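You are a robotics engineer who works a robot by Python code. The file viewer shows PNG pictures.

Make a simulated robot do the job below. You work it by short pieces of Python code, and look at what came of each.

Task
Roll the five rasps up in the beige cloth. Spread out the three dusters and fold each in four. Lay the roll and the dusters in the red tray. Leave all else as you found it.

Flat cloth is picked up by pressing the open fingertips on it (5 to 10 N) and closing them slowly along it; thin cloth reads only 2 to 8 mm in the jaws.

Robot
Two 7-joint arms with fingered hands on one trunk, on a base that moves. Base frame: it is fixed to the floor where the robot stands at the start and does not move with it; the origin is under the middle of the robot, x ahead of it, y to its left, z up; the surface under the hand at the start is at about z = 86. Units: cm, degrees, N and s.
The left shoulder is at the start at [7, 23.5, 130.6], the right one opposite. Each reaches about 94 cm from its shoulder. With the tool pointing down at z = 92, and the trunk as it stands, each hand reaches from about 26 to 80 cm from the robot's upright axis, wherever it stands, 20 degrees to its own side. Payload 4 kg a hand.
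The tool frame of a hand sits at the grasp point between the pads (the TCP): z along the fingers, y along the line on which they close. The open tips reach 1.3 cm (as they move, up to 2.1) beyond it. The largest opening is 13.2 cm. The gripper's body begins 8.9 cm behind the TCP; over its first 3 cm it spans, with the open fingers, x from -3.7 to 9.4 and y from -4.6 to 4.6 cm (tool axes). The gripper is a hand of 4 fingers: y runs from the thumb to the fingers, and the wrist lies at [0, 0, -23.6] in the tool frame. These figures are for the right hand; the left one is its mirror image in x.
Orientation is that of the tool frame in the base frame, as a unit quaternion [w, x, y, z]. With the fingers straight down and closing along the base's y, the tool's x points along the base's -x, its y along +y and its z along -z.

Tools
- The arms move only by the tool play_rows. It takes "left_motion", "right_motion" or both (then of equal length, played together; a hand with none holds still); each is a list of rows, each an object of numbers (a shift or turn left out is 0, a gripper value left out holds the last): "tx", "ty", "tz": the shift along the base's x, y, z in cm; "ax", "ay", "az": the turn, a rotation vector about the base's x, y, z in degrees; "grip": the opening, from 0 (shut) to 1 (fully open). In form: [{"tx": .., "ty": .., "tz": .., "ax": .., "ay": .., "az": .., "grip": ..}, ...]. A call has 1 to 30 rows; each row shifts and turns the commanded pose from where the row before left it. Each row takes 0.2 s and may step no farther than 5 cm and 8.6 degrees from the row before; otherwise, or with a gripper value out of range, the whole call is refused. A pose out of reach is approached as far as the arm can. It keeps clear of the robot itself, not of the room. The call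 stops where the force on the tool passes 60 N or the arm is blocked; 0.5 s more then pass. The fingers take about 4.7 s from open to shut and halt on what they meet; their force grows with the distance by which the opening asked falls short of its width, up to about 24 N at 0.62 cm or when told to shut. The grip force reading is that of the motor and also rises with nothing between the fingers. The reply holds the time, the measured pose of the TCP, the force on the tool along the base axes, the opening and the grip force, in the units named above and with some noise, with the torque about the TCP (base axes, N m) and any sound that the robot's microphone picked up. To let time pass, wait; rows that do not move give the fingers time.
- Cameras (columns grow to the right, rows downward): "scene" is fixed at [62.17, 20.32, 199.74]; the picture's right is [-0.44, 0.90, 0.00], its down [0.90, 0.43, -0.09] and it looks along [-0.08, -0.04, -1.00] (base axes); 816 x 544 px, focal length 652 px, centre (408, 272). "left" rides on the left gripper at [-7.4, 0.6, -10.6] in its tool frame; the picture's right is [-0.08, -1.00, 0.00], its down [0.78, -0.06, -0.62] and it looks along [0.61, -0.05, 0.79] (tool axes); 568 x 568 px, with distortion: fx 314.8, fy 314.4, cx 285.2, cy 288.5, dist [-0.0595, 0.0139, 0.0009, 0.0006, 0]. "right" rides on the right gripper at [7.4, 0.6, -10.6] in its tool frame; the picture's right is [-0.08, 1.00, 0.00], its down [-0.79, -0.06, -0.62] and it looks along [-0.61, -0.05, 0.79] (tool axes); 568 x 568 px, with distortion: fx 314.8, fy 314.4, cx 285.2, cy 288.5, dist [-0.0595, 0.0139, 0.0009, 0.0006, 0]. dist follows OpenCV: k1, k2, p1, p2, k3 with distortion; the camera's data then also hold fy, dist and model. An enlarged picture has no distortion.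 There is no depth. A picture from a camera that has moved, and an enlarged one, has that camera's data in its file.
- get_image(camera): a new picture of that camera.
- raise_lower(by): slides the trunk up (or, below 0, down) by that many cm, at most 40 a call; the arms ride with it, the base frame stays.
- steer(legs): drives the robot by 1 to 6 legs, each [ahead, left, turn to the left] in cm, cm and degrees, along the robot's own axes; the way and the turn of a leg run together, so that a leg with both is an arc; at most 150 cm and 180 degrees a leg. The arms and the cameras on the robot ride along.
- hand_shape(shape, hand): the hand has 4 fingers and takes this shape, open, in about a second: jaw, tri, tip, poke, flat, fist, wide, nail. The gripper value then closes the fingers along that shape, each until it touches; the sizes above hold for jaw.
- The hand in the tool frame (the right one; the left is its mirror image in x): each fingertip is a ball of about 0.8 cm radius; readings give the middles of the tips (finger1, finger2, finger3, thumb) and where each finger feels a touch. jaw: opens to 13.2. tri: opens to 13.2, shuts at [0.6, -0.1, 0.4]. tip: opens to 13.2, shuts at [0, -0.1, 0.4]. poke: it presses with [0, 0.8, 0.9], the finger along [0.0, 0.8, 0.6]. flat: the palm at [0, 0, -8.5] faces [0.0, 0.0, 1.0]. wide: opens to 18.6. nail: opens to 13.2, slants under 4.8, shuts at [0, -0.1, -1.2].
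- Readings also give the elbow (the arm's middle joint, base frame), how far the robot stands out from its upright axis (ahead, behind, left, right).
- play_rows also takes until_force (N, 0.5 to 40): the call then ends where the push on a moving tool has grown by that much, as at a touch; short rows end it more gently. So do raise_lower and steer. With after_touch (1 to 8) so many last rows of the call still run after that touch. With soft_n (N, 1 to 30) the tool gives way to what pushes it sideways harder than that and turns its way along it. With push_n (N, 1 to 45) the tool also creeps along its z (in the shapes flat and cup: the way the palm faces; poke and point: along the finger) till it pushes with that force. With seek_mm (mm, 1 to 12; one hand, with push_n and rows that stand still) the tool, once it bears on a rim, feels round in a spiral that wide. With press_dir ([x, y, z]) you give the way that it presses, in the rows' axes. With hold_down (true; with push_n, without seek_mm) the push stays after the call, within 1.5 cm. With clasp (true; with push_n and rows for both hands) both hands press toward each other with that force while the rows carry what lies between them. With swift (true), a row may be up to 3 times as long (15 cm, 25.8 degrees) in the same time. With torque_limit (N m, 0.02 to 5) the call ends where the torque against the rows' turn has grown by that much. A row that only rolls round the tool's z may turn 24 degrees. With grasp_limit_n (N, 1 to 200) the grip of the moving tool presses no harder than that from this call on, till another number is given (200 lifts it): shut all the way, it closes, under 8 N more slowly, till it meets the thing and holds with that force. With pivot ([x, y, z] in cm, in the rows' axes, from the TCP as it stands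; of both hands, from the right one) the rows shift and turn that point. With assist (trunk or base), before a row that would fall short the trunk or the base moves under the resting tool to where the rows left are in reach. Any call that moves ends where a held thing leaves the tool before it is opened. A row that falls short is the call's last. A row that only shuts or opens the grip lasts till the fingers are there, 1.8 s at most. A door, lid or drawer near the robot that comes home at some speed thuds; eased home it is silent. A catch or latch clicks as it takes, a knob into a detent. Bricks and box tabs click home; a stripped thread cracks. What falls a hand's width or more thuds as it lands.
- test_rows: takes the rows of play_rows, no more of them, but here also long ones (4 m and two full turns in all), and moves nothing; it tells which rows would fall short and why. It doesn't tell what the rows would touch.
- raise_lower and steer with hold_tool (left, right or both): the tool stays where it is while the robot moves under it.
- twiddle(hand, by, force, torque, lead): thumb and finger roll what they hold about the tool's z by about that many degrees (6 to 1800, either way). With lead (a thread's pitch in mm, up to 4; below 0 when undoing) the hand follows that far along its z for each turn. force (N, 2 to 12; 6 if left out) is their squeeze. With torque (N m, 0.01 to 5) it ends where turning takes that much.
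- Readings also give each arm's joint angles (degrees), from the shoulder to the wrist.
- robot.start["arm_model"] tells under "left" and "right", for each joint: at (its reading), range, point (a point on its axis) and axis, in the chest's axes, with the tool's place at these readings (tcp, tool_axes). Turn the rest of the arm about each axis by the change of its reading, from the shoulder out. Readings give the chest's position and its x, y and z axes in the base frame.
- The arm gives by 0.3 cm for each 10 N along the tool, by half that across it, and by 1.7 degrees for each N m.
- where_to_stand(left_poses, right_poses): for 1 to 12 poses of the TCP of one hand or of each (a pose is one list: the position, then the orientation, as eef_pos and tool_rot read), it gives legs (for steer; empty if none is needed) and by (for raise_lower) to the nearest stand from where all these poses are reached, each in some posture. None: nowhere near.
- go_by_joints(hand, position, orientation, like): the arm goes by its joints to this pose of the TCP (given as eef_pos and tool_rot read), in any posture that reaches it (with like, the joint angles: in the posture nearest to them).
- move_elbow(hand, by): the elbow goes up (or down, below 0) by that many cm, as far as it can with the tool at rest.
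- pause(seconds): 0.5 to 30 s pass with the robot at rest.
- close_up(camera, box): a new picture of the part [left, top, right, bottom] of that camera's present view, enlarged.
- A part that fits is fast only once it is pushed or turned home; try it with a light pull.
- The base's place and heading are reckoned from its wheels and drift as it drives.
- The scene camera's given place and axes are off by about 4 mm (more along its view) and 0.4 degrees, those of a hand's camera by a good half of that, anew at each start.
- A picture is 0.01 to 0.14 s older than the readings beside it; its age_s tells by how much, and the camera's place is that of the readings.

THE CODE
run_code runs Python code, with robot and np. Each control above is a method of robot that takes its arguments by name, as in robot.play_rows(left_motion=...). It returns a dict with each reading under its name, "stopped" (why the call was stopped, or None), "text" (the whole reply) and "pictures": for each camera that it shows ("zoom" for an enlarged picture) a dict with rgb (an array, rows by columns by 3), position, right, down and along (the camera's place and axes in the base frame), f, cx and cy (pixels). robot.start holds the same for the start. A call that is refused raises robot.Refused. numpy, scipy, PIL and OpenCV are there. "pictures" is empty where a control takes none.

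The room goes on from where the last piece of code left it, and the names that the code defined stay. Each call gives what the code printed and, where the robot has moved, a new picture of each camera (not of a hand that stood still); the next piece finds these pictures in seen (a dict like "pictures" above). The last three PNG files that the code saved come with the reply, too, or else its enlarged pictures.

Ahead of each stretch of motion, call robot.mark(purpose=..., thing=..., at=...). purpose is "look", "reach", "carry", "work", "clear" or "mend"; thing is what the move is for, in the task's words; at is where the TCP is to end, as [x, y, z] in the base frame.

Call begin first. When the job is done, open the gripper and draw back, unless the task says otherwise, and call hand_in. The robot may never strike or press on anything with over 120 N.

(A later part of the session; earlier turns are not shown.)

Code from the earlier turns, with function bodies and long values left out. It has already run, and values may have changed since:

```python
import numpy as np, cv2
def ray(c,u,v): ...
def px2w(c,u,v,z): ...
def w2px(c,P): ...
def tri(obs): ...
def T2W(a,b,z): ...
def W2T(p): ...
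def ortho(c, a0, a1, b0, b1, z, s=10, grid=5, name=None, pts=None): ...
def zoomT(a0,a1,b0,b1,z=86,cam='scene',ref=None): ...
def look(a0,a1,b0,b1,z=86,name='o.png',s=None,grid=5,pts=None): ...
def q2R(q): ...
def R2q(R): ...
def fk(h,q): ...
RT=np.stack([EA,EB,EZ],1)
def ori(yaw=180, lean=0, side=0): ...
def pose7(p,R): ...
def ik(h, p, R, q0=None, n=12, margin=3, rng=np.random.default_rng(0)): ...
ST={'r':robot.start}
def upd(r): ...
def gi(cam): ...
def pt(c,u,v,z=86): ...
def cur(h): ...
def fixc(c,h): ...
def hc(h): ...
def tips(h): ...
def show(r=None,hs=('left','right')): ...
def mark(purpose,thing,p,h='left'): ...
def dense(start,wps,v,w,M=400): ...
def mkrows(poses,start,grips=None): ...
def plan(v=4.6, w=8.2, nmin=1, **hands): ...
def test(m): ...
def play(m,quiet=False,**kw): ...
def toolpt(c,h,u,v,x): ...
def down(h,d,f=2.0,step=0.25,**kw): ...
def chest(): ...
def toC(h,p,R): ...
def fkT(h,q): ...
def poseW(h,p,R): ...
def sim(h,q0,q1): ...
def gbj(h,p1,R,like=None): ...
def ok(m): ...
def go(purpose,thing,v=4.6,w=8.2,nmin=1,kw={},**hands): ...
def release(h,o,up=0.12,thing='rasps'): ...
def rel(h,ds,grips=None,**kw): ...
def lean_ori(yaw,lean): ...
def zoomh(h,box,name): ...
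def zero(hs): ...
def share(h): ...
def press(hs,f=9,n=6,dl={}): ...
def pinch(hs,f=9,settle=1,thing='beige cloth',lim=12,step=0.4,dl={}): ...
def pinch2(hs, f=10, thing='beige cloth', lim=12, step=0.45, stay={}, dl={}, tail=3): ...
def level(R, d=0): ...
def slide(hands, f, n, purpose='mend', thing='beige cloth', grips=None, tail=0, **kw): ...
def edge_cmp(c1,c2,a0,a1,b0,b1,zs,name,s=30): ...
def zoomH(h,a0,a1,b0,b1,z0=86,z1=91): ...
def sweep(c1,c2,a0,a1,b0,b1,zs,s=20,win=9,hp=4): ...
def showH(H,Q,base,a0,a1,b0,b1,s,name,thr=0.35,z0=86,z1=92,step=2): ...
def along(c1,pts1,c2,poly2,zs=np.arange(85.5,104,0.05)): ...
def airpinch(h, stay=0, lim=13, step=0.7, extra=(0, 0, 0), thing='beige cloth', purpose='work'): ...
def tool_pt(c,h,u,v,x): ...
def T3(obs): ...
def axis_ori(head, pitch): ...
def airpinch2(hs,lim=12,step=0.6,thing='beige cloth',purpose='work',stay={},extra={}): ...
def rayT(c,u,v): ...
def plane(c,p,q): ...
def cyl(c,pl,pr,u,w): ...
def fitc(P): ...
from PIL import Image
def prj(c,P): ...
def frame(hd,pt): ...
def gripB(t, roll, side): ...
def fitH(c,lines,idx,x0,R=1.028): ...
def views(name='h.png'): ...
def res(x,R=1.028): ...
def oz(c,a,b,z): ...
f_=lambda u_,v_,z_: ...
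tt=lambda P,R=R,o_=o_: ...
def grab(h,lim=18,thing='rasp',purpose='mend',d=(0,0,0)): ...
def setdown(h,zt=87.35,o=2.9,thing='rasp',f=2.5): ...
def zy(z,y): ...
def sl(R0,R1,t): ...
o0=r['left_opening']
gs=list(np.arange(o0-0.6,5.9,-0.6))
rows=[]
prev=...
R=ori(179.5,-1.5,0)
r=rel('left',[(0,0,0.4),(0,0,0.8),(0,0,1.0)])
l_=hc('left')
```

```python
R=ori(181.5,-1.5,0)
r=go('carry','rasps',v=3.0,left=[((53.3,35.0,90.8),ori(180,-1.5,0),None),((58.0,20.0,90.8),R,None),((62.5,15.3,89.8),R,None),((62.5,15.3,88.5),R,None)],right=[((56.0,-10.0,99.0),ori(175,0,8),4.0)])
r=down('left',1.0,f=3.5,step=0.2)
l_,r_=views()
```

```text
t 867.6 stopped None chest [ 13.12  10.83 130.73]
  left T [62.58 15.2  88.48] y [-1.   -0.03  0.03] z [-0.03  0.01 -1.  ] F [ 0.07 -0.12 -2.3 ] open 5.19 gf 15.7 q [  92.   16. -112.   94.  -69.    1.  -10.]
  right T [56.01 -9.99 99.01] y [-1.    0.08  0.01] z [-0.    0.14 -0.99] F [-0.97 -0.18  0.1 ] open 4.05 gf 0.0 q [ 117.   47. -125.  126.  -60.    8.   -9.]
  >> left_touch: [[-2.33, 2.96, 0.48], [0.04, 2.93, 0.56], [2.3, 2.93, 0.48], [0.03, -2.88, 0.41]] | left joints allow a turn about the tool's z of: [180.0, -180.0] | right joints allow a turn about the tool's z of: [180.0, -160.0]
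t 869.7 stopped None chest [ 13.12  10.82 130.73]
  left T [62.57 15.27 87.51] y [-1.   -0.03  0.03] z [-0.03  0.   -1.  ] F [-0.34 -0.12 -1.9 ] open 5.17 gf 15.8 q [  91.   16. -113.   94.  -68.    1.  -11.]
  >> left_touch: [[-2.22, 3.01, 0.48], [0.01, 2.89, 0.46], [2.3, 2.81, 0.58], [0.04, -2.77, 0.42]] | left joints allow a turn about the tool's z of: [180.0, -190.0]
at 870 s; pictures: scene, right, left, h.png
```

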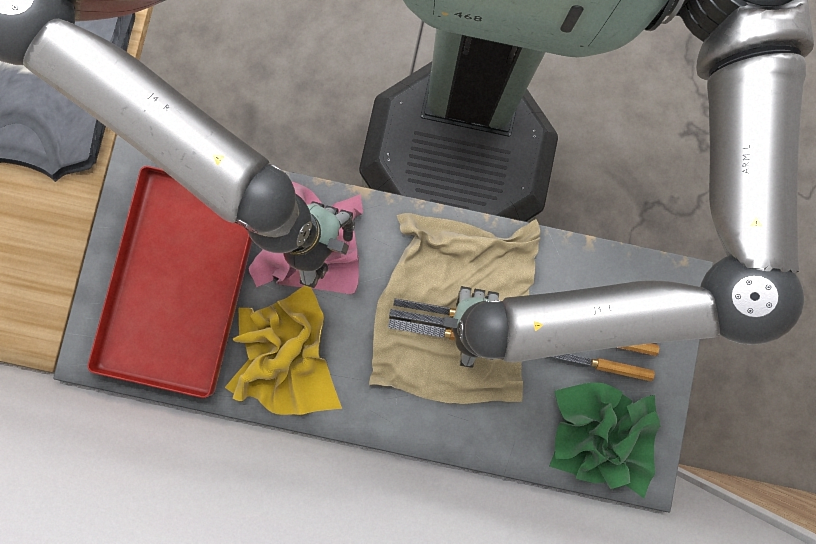

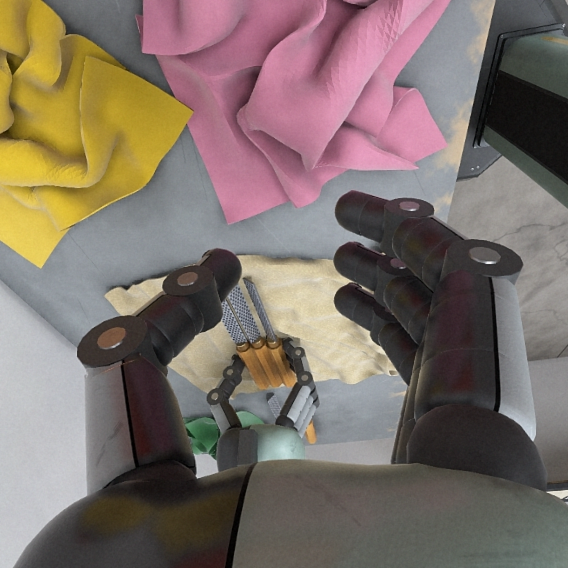

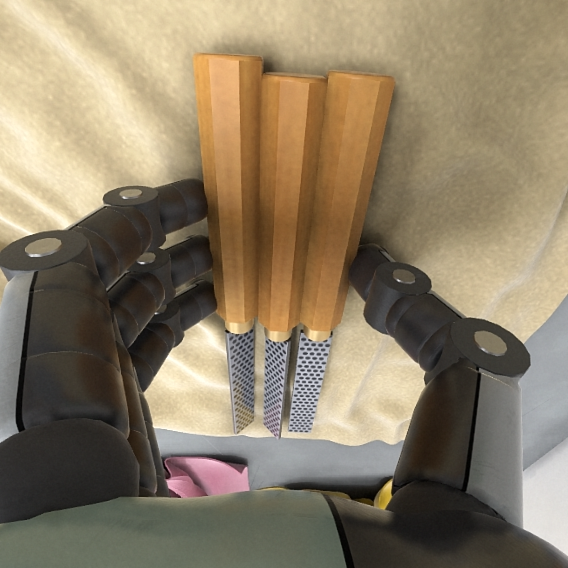

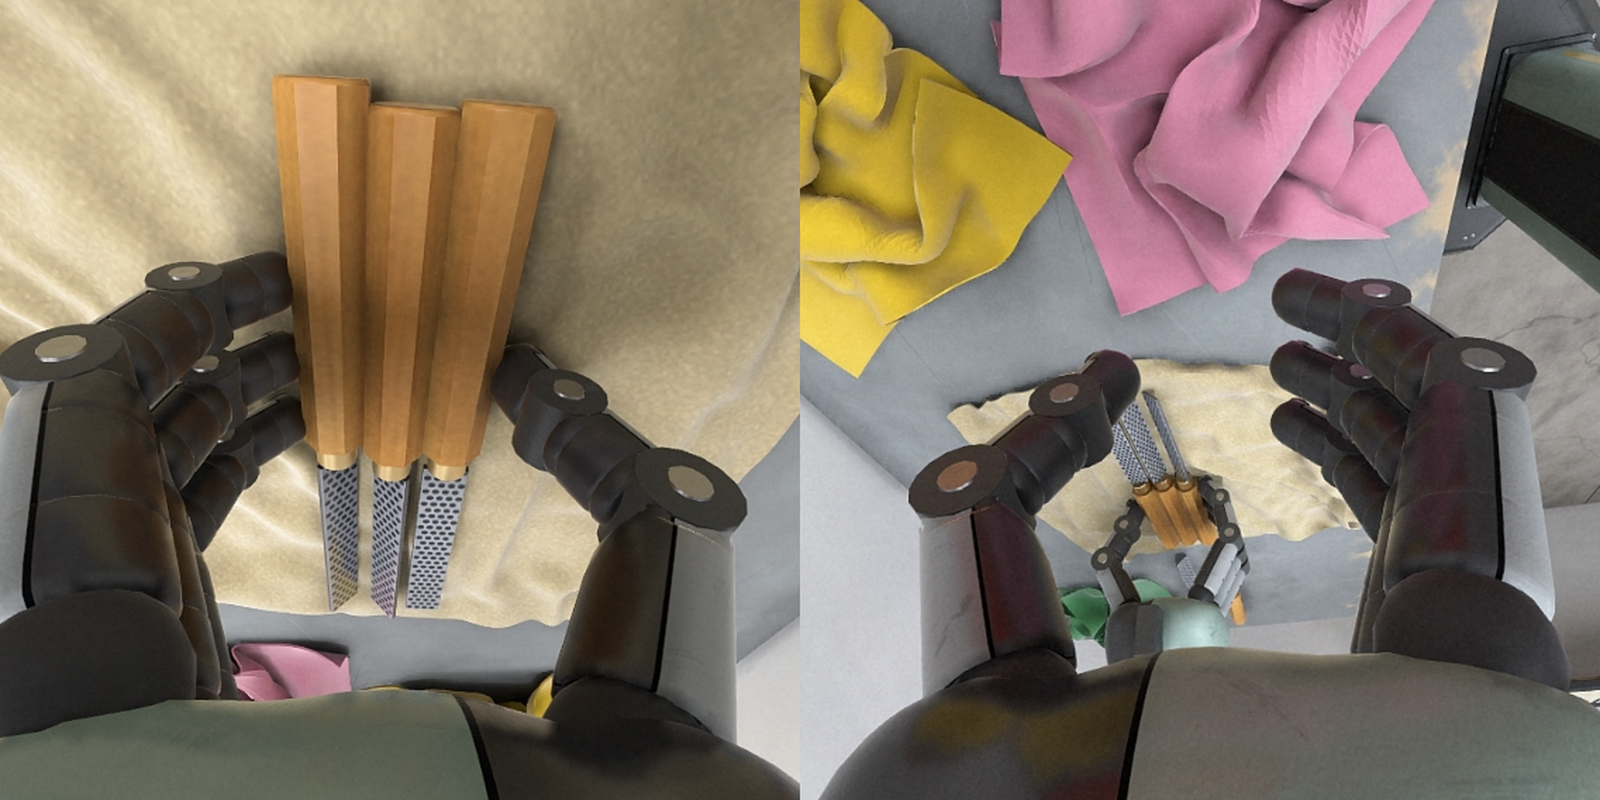

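```python
r=release('left',6.4,up=0,thing='rasps')
R=ori(180,-1.5,0)
r=go('reach','rasps',v=4.2,left=[((62.55,15.5,91.0),R,6.4),((62.0,34.0,92.3),R,7.5),((61.8,40.95,90.6),R,7.5),((61.8,40.95,87.42),R,7.5)])
print(tips('left'))
l_=hc('left');Image.fromarray(l_['rgb']).resize((900,900),Image.LANCZOS).save('h.png')
c,o=look(52,80,-6,32,name='o.png',grid=2,z=87)
```

```text
t 871.2 stopped None chest [ 13.1   10.81 130.73]
  left T [62.57 15.26 87.58] y [-1.   -0.03  0.03] z [-0.03  0.01 -1.  ] F [-0.44 -0.1   0.1 ] open 6.39 gf 0.1 q [  91.   16. -113.   94.  -68.    1.  -11.]
  >> left_mean force: [-0.35, -0.13, -0.9] | right_mean force: [-0.73, -0.46, 0.42] | left joints allow a turn about the tool's z of: [180.0, -190.0]
t 874.3 stopped None chest [ 13.05  10.94 130.74]
  left T [61.77 40.98 87.33] y [-1.   -0.    0.03] z [-0.03 -0.01 -1.  ] F [-0.44 -0.1  -0.1 ] open 7.34 gf 0.1 q [  96.   51. -122.  103.  -64.   -0.  -40.]
  >> left joints allow a turn about the tool's z of: [140.0, -220.0]
[[57.28 43.25 86.93]
 [57.21 40.9  86.95]
 [57.22 38.58 86.96]
 [66.49 40.92 86.87]]
at 874 s; pictures: scene, left, h.png, o.png
```

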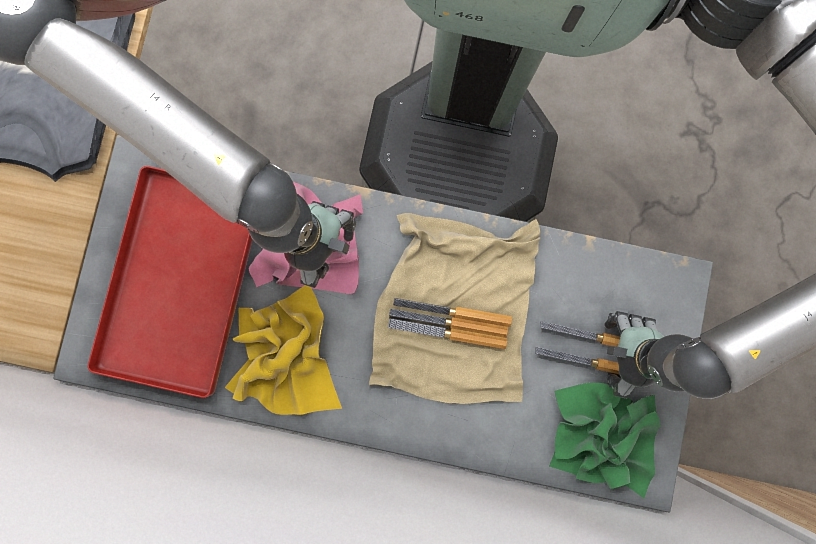

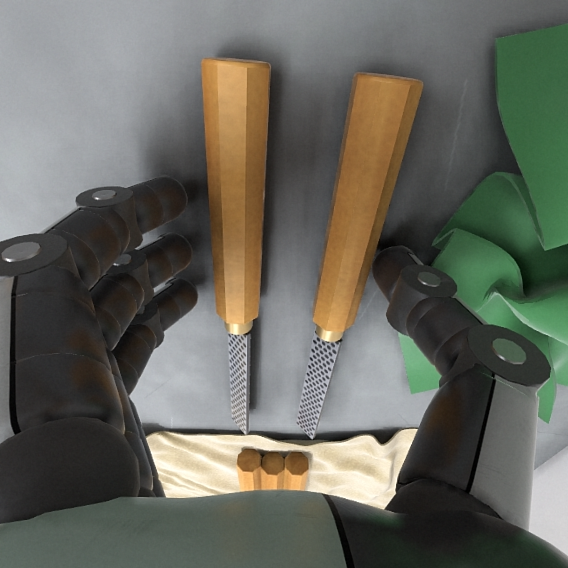

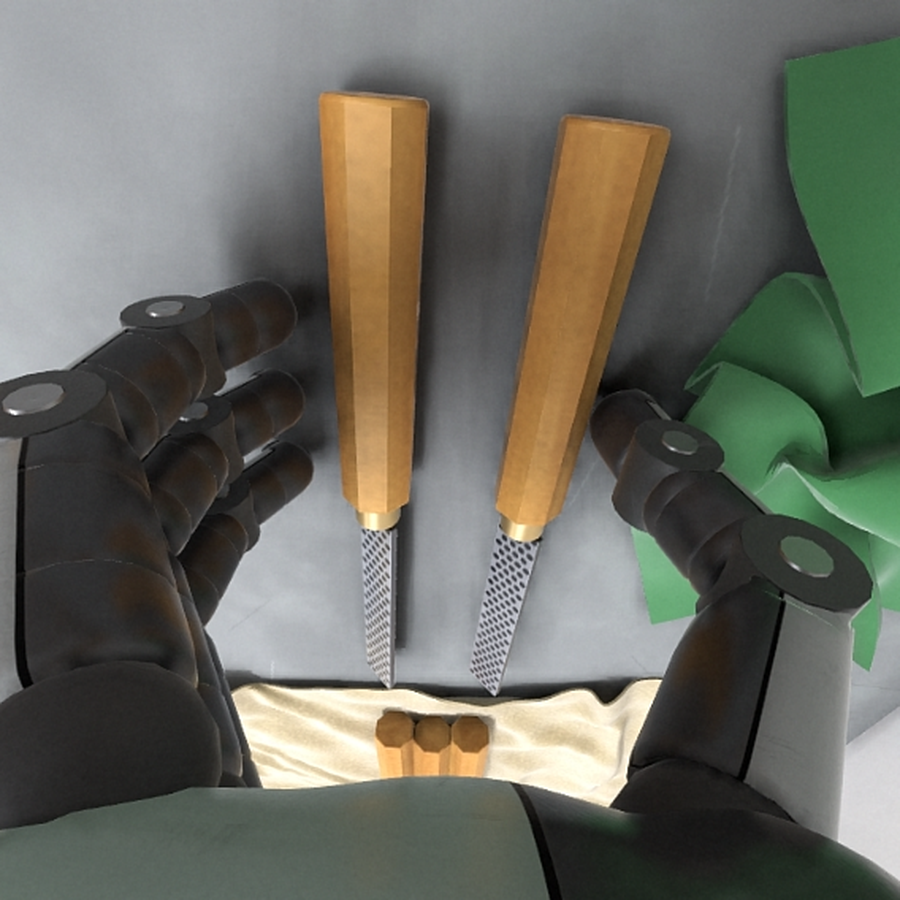

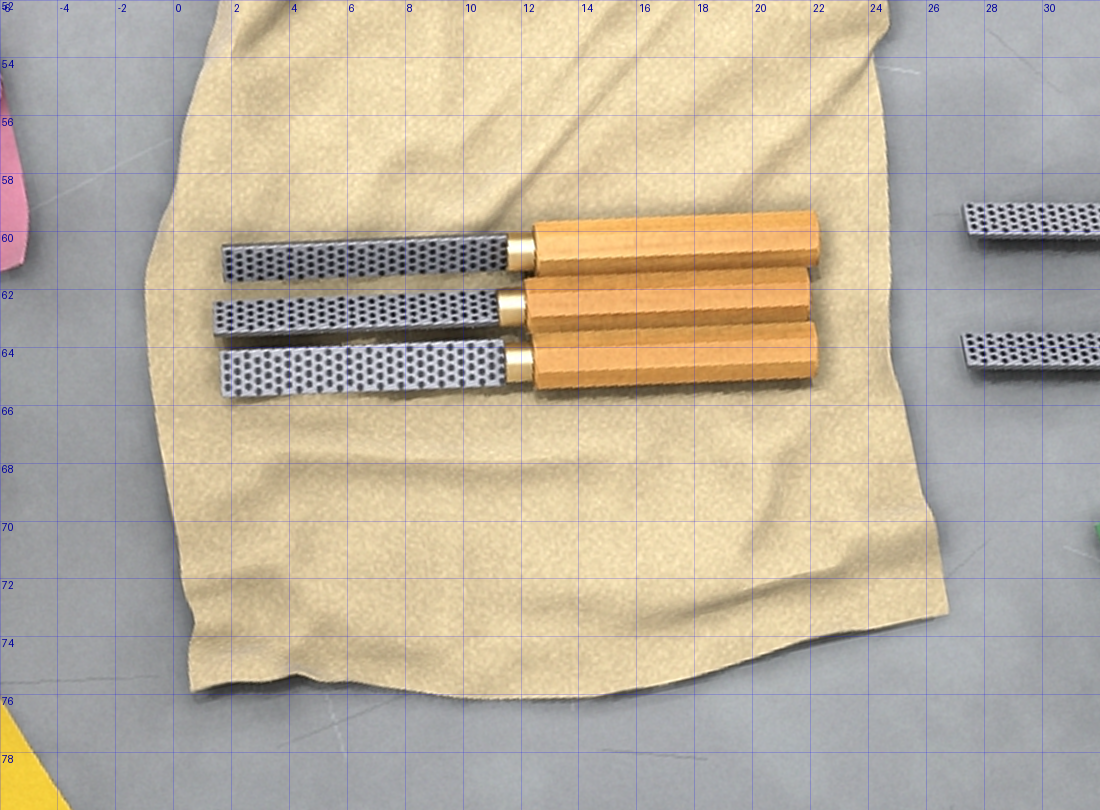

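```python
o0=ST['r']['left_opening'];gs=list(np.linspace(o0,4.1,7)[1:]);rows=[];prev=o0
for g in gs:
    w=RT@np.array([(prev-g)/2*0.8,0,0]);rows.append(dict(tx=float(w[0]),ty=float(w[1]),grip=float(g/13.2)));prev=g
mark('work','rasps',[63.1,40.95,87.35],'left')
r=upd(robot.play_rows(left_motion=rows+[{'grip':3.7/13.2},{'grip':0},{'grip':0}],grasp_limit_n=16));show(r,['left']);print(tips('left'))
l_=hc('left');Image.fromarray(l_['rgb']).resize((900,900),Image.LANCZOS).save('h.png')
```

```text
t 881.7 stopped None chest [ 13.07  10.95 130.74]
  left T [63.03 40.97 87.32] y [-1.   -0.01  0.03] z [-0.03 -0.01 -1.  ] F [-0.41 -0.   -1.4 ] open 3.64 gf 16.3 q [  96.   50. -121.  100.  -64.    1.  -41.]
  >> left_mean force: [-0.41, -0.19, -1.35] | left_touch: [[-2.34, 1.97, 0.45], [-0.04, 2.02, 0.46], [2.3, 2.03, 0.39], [0.05, -1.8, 0.37]] | right_mean force: [-0.31, -0.49, 0.37] | left joints allow a turn about the tool's z of: [140.0, -220.0]
[[60.42 43.24 86.88]
 [60.48 40.97 86.87]
 [60.46 38.61 86.93]
 [65.44 41.   86.98]]
at 882 s; pictures: scene, left, h.png
```

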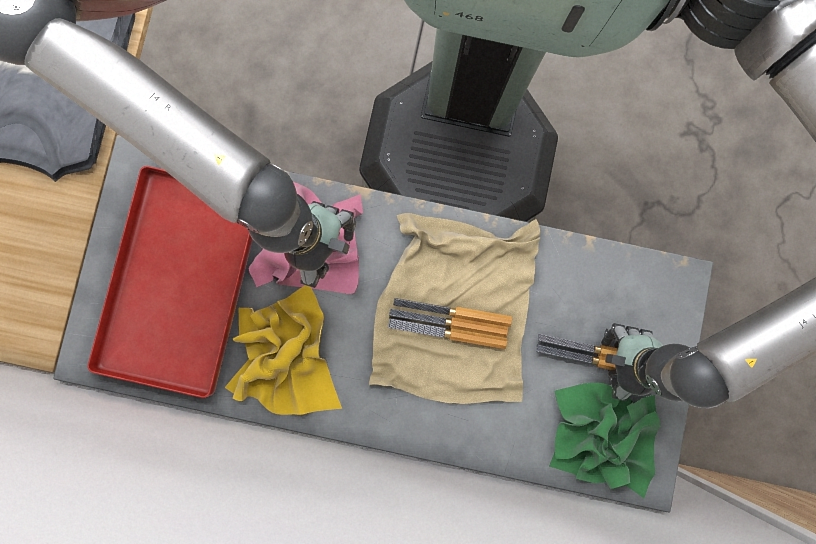

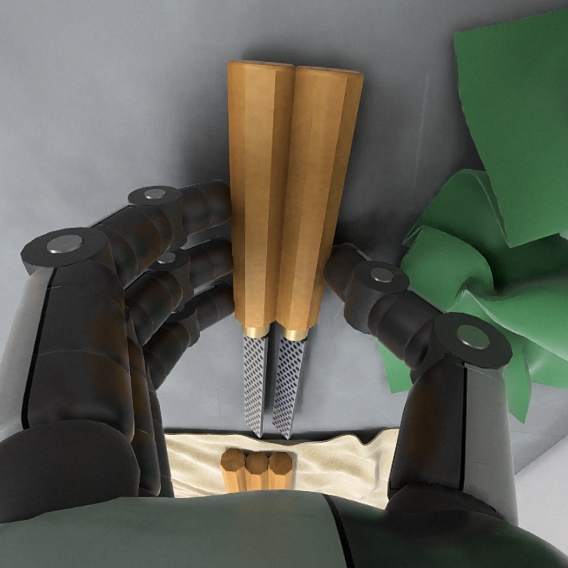

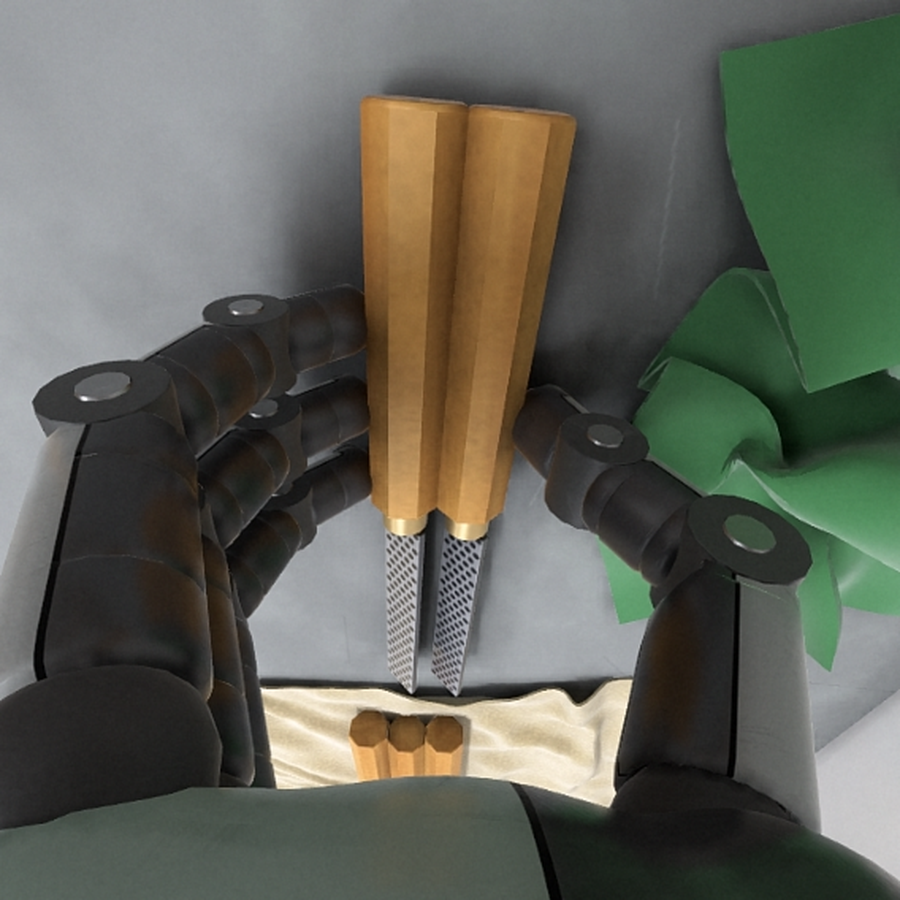

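```python
R=ori(181.5,-1.5,0)
r=go('carry','rasps',v=3.2,left=[((63.0,40.7,90.5),ori(180.3,-1.5,0),None),((62.8,32.0,92.0),R,None),((62.62,17.0,91.8),R,None),((62.62,15.2,90.2),R,None)])
print(tips('left'))
l_,r_=views()
```

```text
t 887.5 stopped None chest [ 13.11  10.82 130.86]
  left T [62.61 15.15 90.28] y [-1.   -0.02  0.02] z [-0.02  0.   -1.  ] F [-0.49  0.12 -1.2 ] open 3.5 gf 15.7 q [  93.   16. -111.   96.  -70.    2.  -10.]
  >> left_touch: [[-2.33, 1.98, 0.48], [-0.05, 2.02, 0.47], [2.31, 1.99, 0.45], [0.01, -1.83, 0.34]] | left joints allow a turn about the tool's z of: [180.0, -180.0]
[[59.96 17.39 89.86]
 [60.06 15.12 89.82]
 [60.06 12.76 89.85]
 [65.08 15.22 89.92]]
at 888 s; pictures: scene, left, h.png
```

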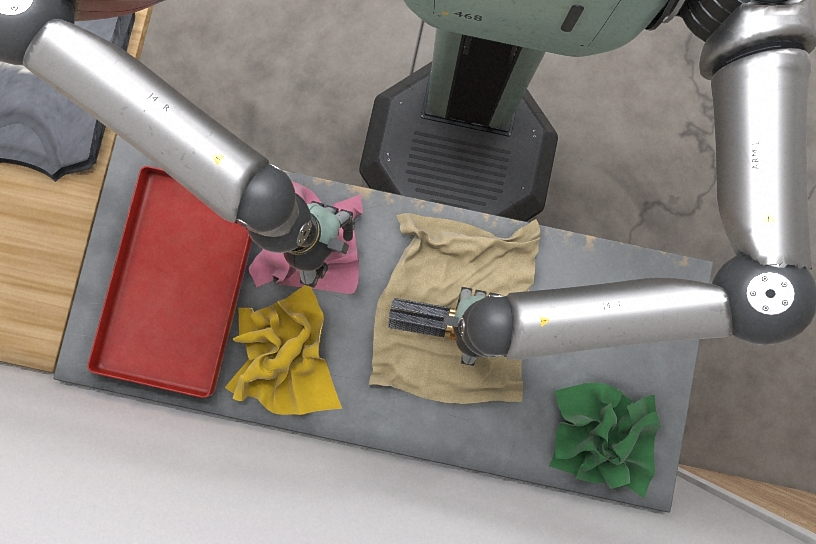

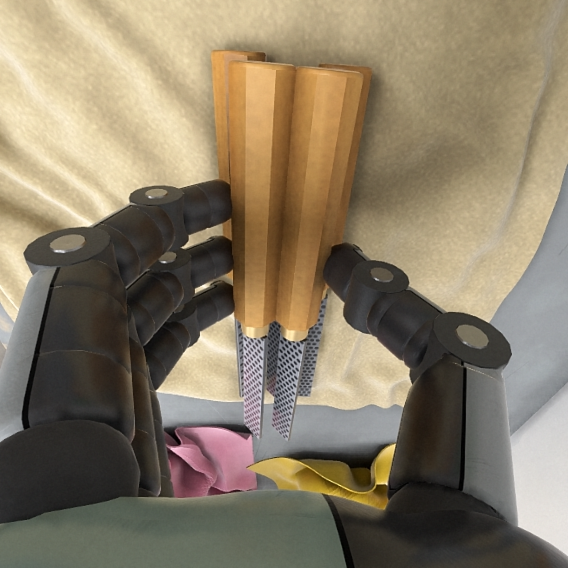

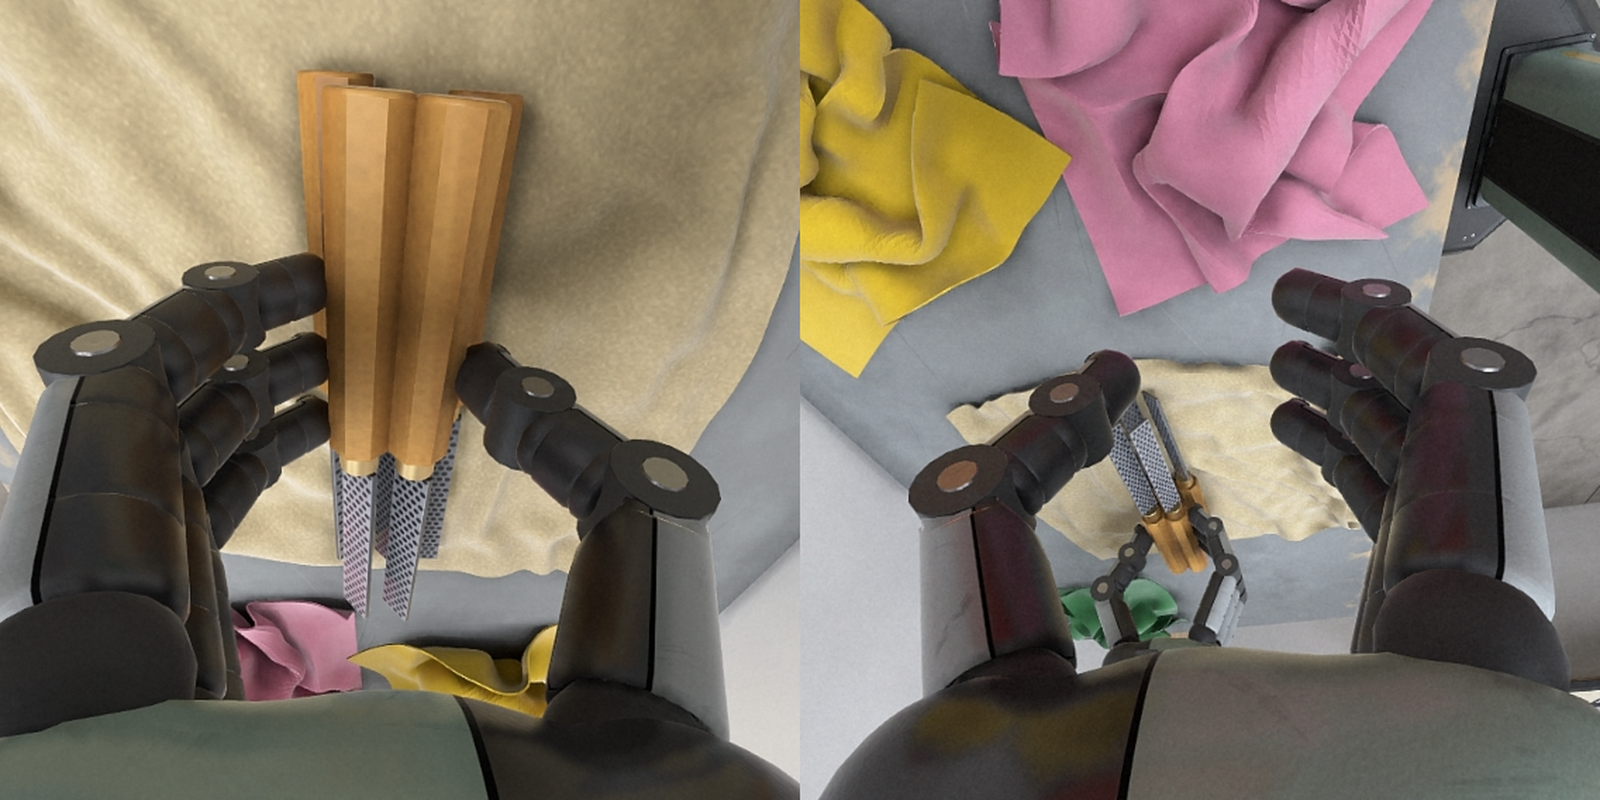

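```python
mark('carry','rasps',[62.62,15.2,89.1],'left')
r=down('left',1.2,f=1.5,step=0.15)
r=release('left',4.8,up=0,thing='rasps')
r=go('clear','rasps',v=3.5,left=[((62.6,15.3,92.5),R,4.8),((67.0,22.5,96.0),ori(184,0,-3),4.0)])
c,o=look(42,80,-6,32,name='o.png',grid=2,z=86.4)
l_,r_=views()
```

```text
t 890.6 stopped None chest [ 13.07  10.82 130.86]
  left T [62.61 15.12 89.1 ] y [-1.   -0.02  0.02] z [-0.02  0.   -1.  ] F [-0.87 -0.2   1.4 ] open 3.47 gf 16.3 q [  92.   16. -112.   95.  -69.    1.  -10.]
  >> left_touch: [[-2.35, 2.1, 0.6], [-0.03, 2.0, 0.52], [2.3, 2.07, 0.57], [-0.03, -1.79, 0.25]] | left joints allow a turn about the tool's z of: [180.0, -180.0]
t 892.1 stopped None chest [ 13.09  10.82 130.86]
  left T [62.6  15.17 89.03] y [-1.   -0.02  0.02] z [-0.02  0.   -1.  ] F [-0.34 -0.12  0.  ] open 4.76 gf 0.1 q [  92.   16. -112.   95.  -69.    1.  -11.]
  >> left_mean force: [-0.69, -0.39, 0.79] | right_mean force: [-0.39, -0.25, 0.71] | left joints allow a turn about the tool's z of: [180.0, -180.0]
t 893.9 stopped None chest [ 13.1   10.86 130.79]
  left T [67.03 22.56 95.98] y [-1.   -0.07  0.01] z [-0.   -0.05 -1.  ] F [-0.63 -0.05  0.3 ] open 4.05 gf 0.1 q [ 100.   28. -110.   97.  -71.    8.  -18.]
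  >> left joints allow a turn about the tool's z of: [170.0, -190.0]
at 894 s; pictures: scene, left, o.png, h.png
```

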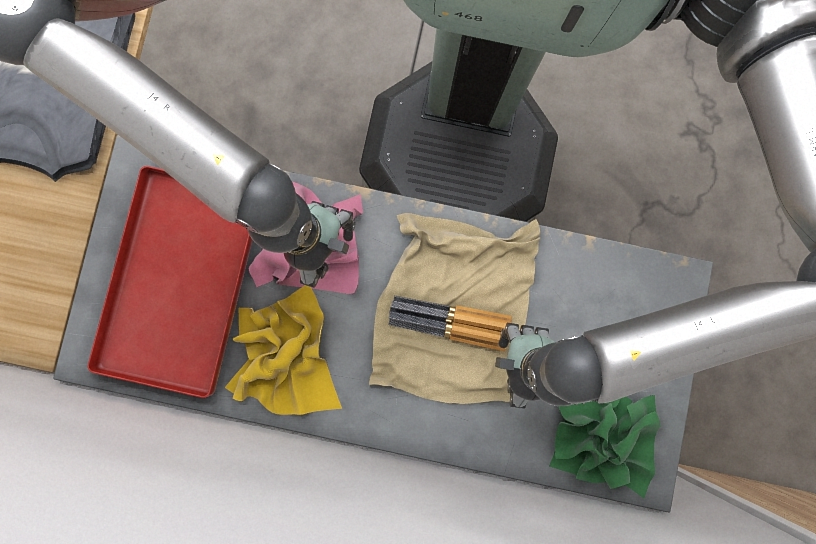

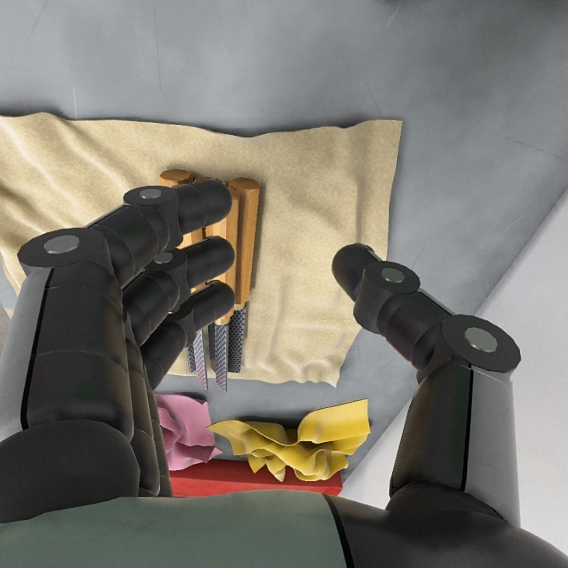

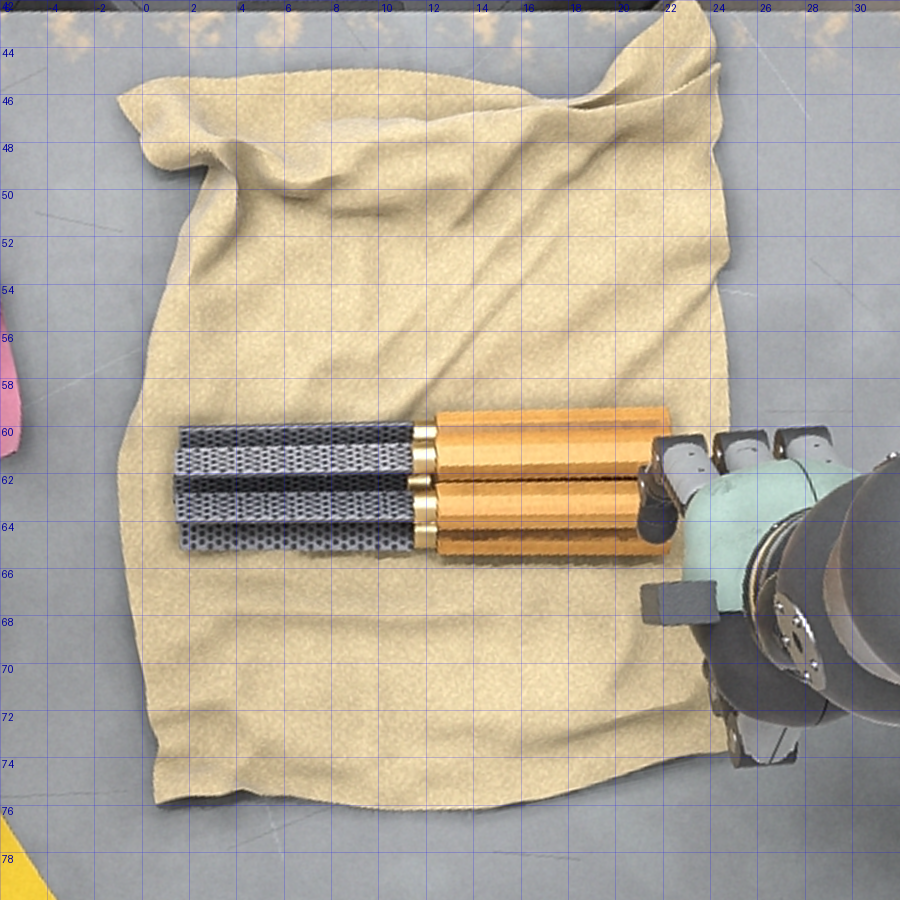

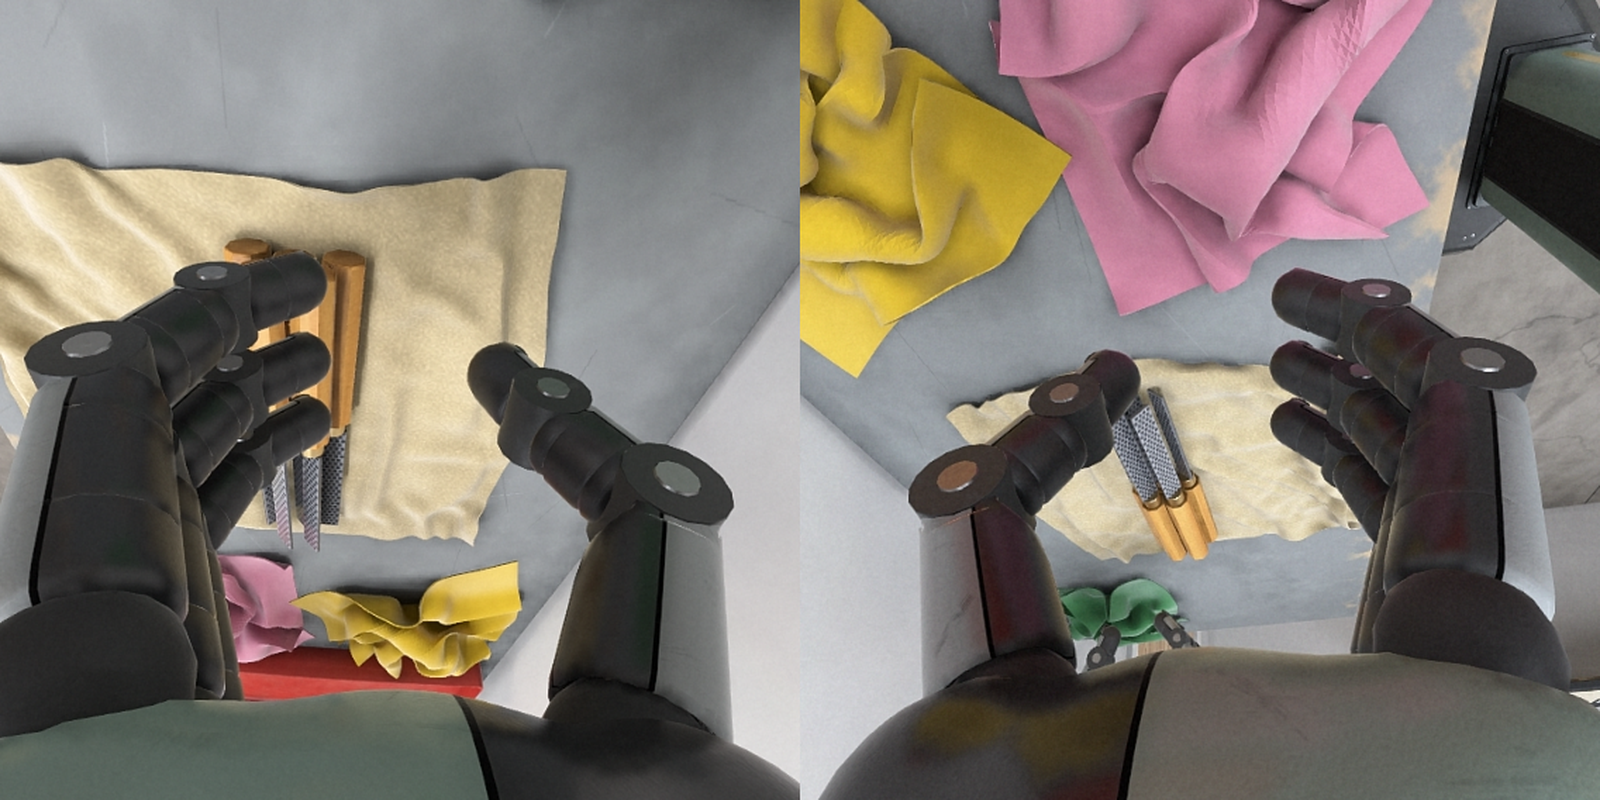

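```python
RR=ori(178,0,0)
r=go('reach','beige cloth',v=4.2,right=[((68.0,4.0,95.5),ori(177,0,3),3.7),((72.45,7.3,90.3),RR,3.7)],left=[((72.0,25.0,96.0),ori(186,0,-5),7.0)])
r_=hc('right')
o=ortho(r_,64,79,0,15,86.3,s=58,grid=1,name='o.png')
print(tips('right'))
```

```text
t 896.9 stopped None chest [ 13.19  11.01 130.66]
  right T [72.47  7.23 90.27] y [-1.    0.04 -0.  ] z [ 0.  0. -1.] F [-0.48 -0.29  0.7 ] open 3.71 gf 0.1 q [  99.    1. -126.   70.  -59.   20.  -16.]
  left T [71.92 24.93 96.05] y [-0.99 -0.1   0.01] z [ 0.   -0.09 -1.  ] F [-0.24  0.26  0.  ] open 6.85 gf 0.1 q [  99.   28. -111.   86.  -70.   11.  -26.]
  >> left joints allow a turn about the tool's z of: [160.0, -200.0] | right joints allow a turn about the tool's z of: [200.0, -170.0]
[[69.8   4.96 89.81]
 [69.87  7.27 89.82]
 [69.89  9.69 89.85]
 [75.26  7.09 89.96]]
at 897 s; pictures: scene, right, left, o.png
```

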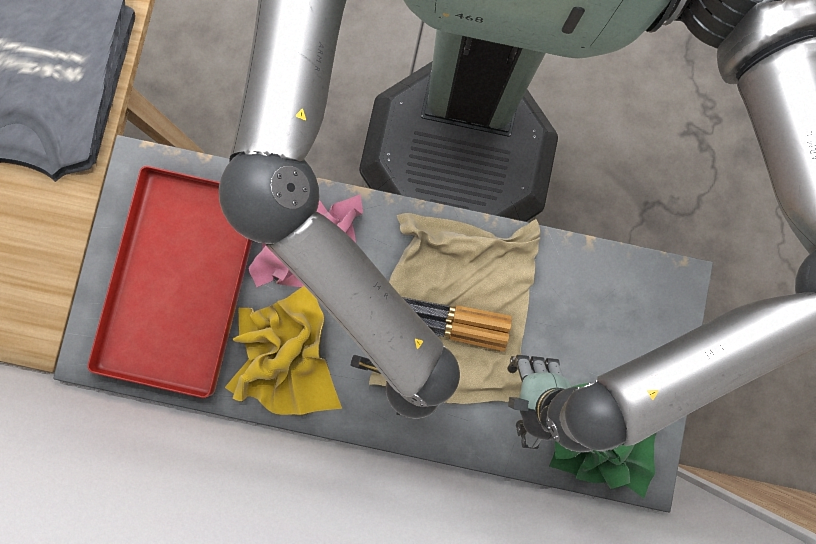

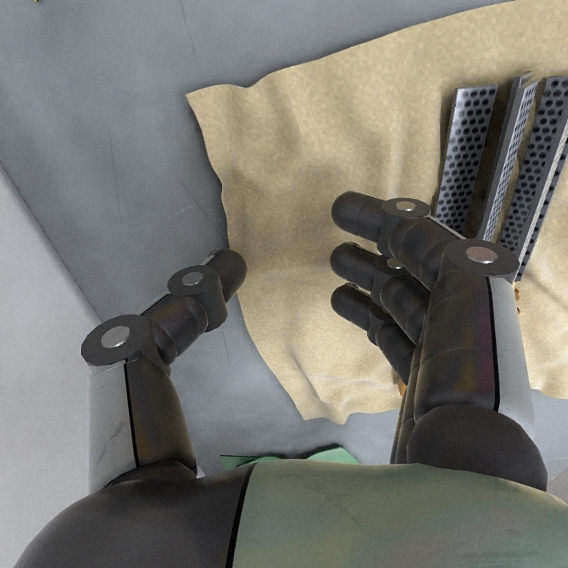

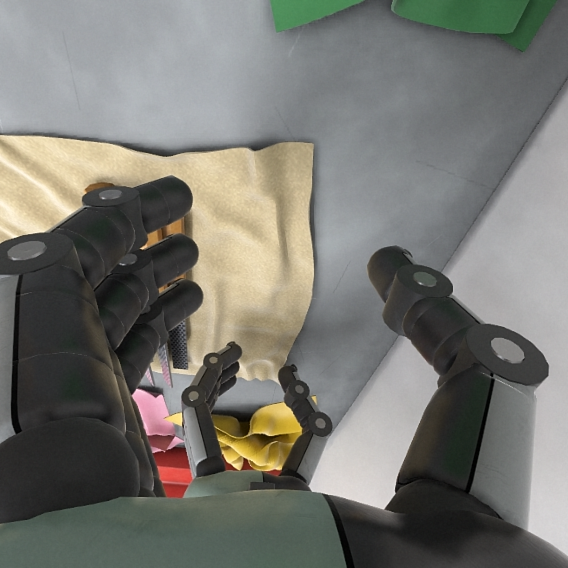

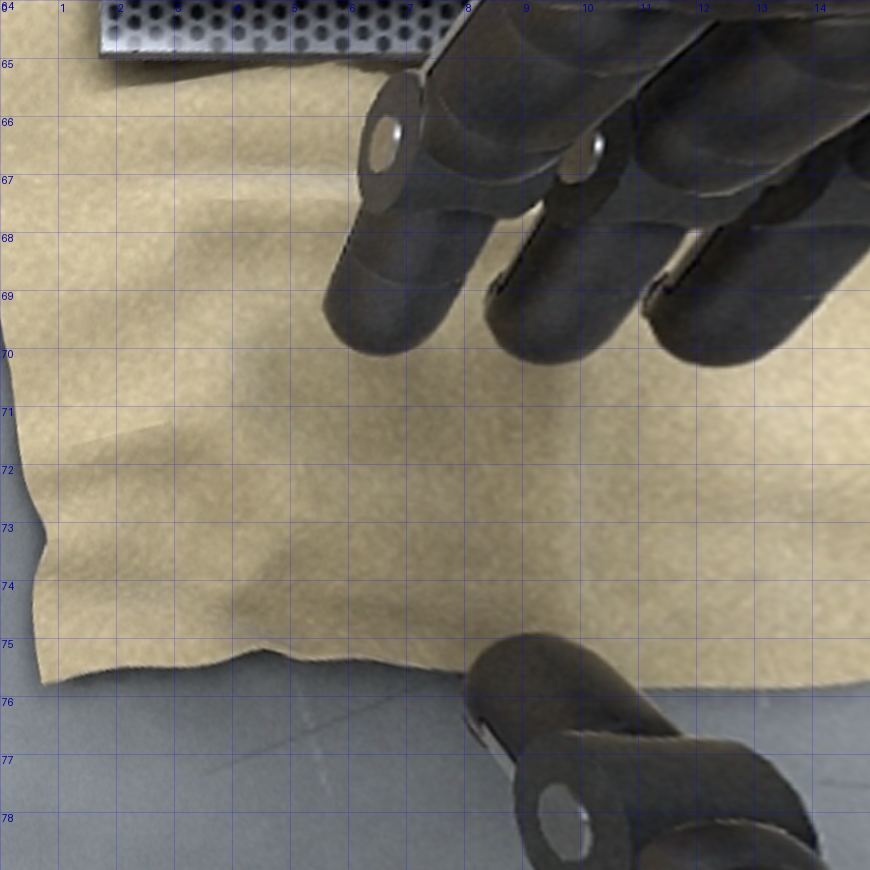

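```python
import time
c,o=look(40,90,-55,56,z=86.3,name='o.png')
l_,r_=views()
for h in ('left','right'): print(h,cur(h)[0],tips(h))
```

```text
left [71.92 24.93 96.05] [[67.38 26.68 95.44]
 [67.65 24.47 95.59]
 [67.82 22.18 95.77]
 [76.33 25.38 95.77]]
right [72.47  7.23 90.27] [[69.8   4.96 89.81]
 [69.87  7.27 89.82]
 [69.89  9.69 89.85]
 [75.26  7.09 89.96]]
at 897 s; pictures: o.png, h.png
```

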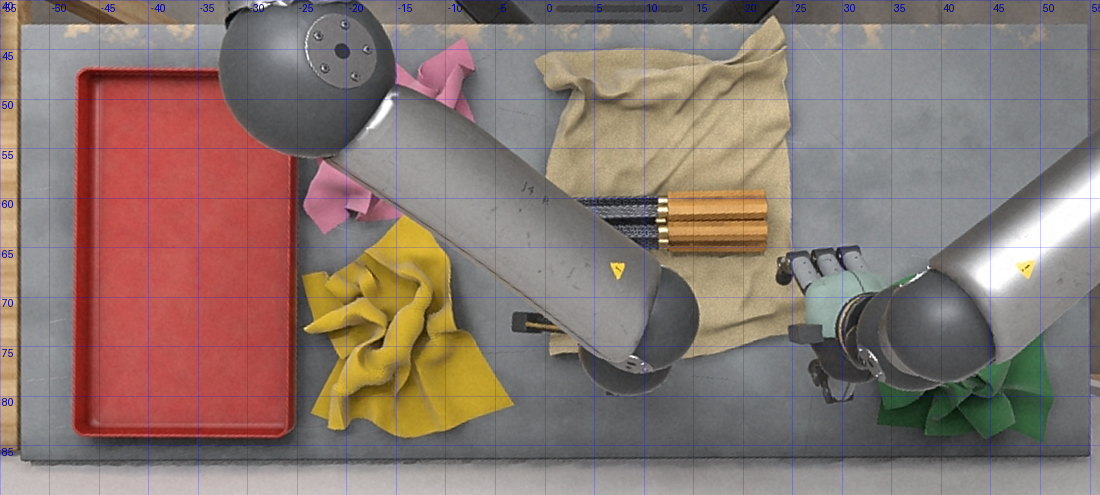

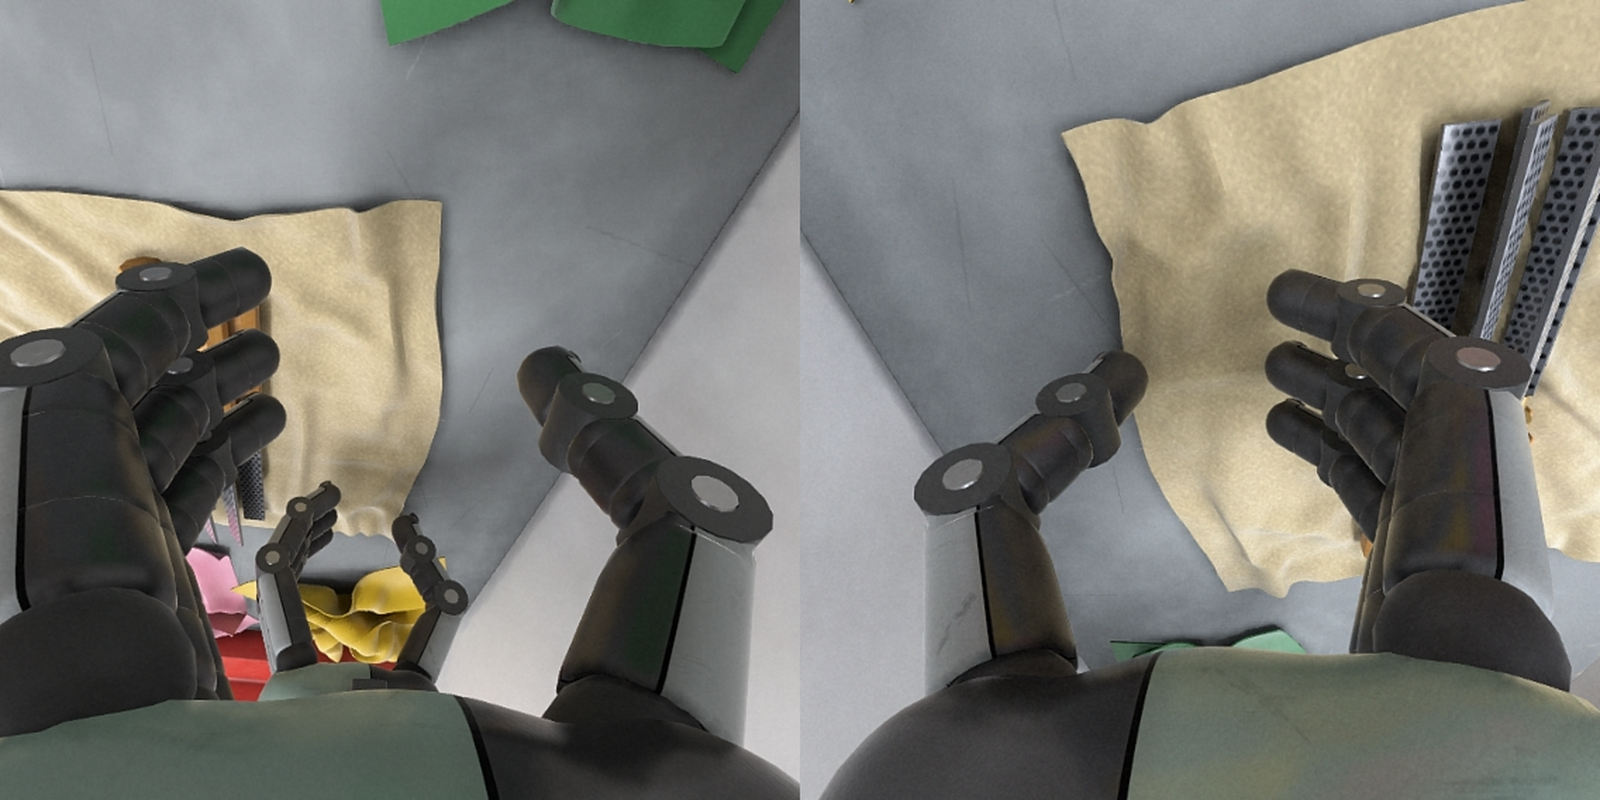

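```python
go('reach','beige cloth',right=[(np.array([72.05,7.2,88.15]),ori(178),3.7)],nmin=3)
zero(['right']);down('right',0.9,f=2.5,step=0.25);press(['right'],f=10,n=4)
r_=zoomh('right',[150,180,430,400],'z.png')
```

```text
t 898.0 stopped None chest [ 13.18  11.03 130.66]
  right T [72.03  7.16 88.19] y [-1.    0.03 -0.  ] z [ 0.   -0.01 -1.  ] F [-0.19  0.05  1.1 ] open 3.71 gf 0.0 q [  97.    1. -126.   70.  -58.   18.  -16.]
  >> right joints allow a turn about the tool's z of: [200.0, -170.0]
t 899.6 stopped stopped in row 4 (right hand): the force on the tool changed by as much as was asked; the commanded pose now lies on the row's line, as far along as the tool got chest [ 13.18  11.04 130.66]
  right T [72.05  7.18 87.47] y [-1.    0.03 -0.  ] z [ 0.   -0.01 -1.  ] F [-0.48 -0.29  1.2 ] open 3.72 gf 0.1 q [  96.    0. -127.   69.  -58.   18.  -16.]
  >> right joints allow a turn about the tool's z of: [200.0, -170.0] | stopped in row 4 (right hand): the force on the tool changed by as much as was asked; the commanded pose now lies on the row's line, as far along as the tool got
right thumb share,F,x (0.5, 11.1, -1.6) z 87.45 tips z [0.45 0.45 0.43 0.46] [0.12, 0.0, 0.01] None
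at 901 s; pictures: scene, right, z.png
```

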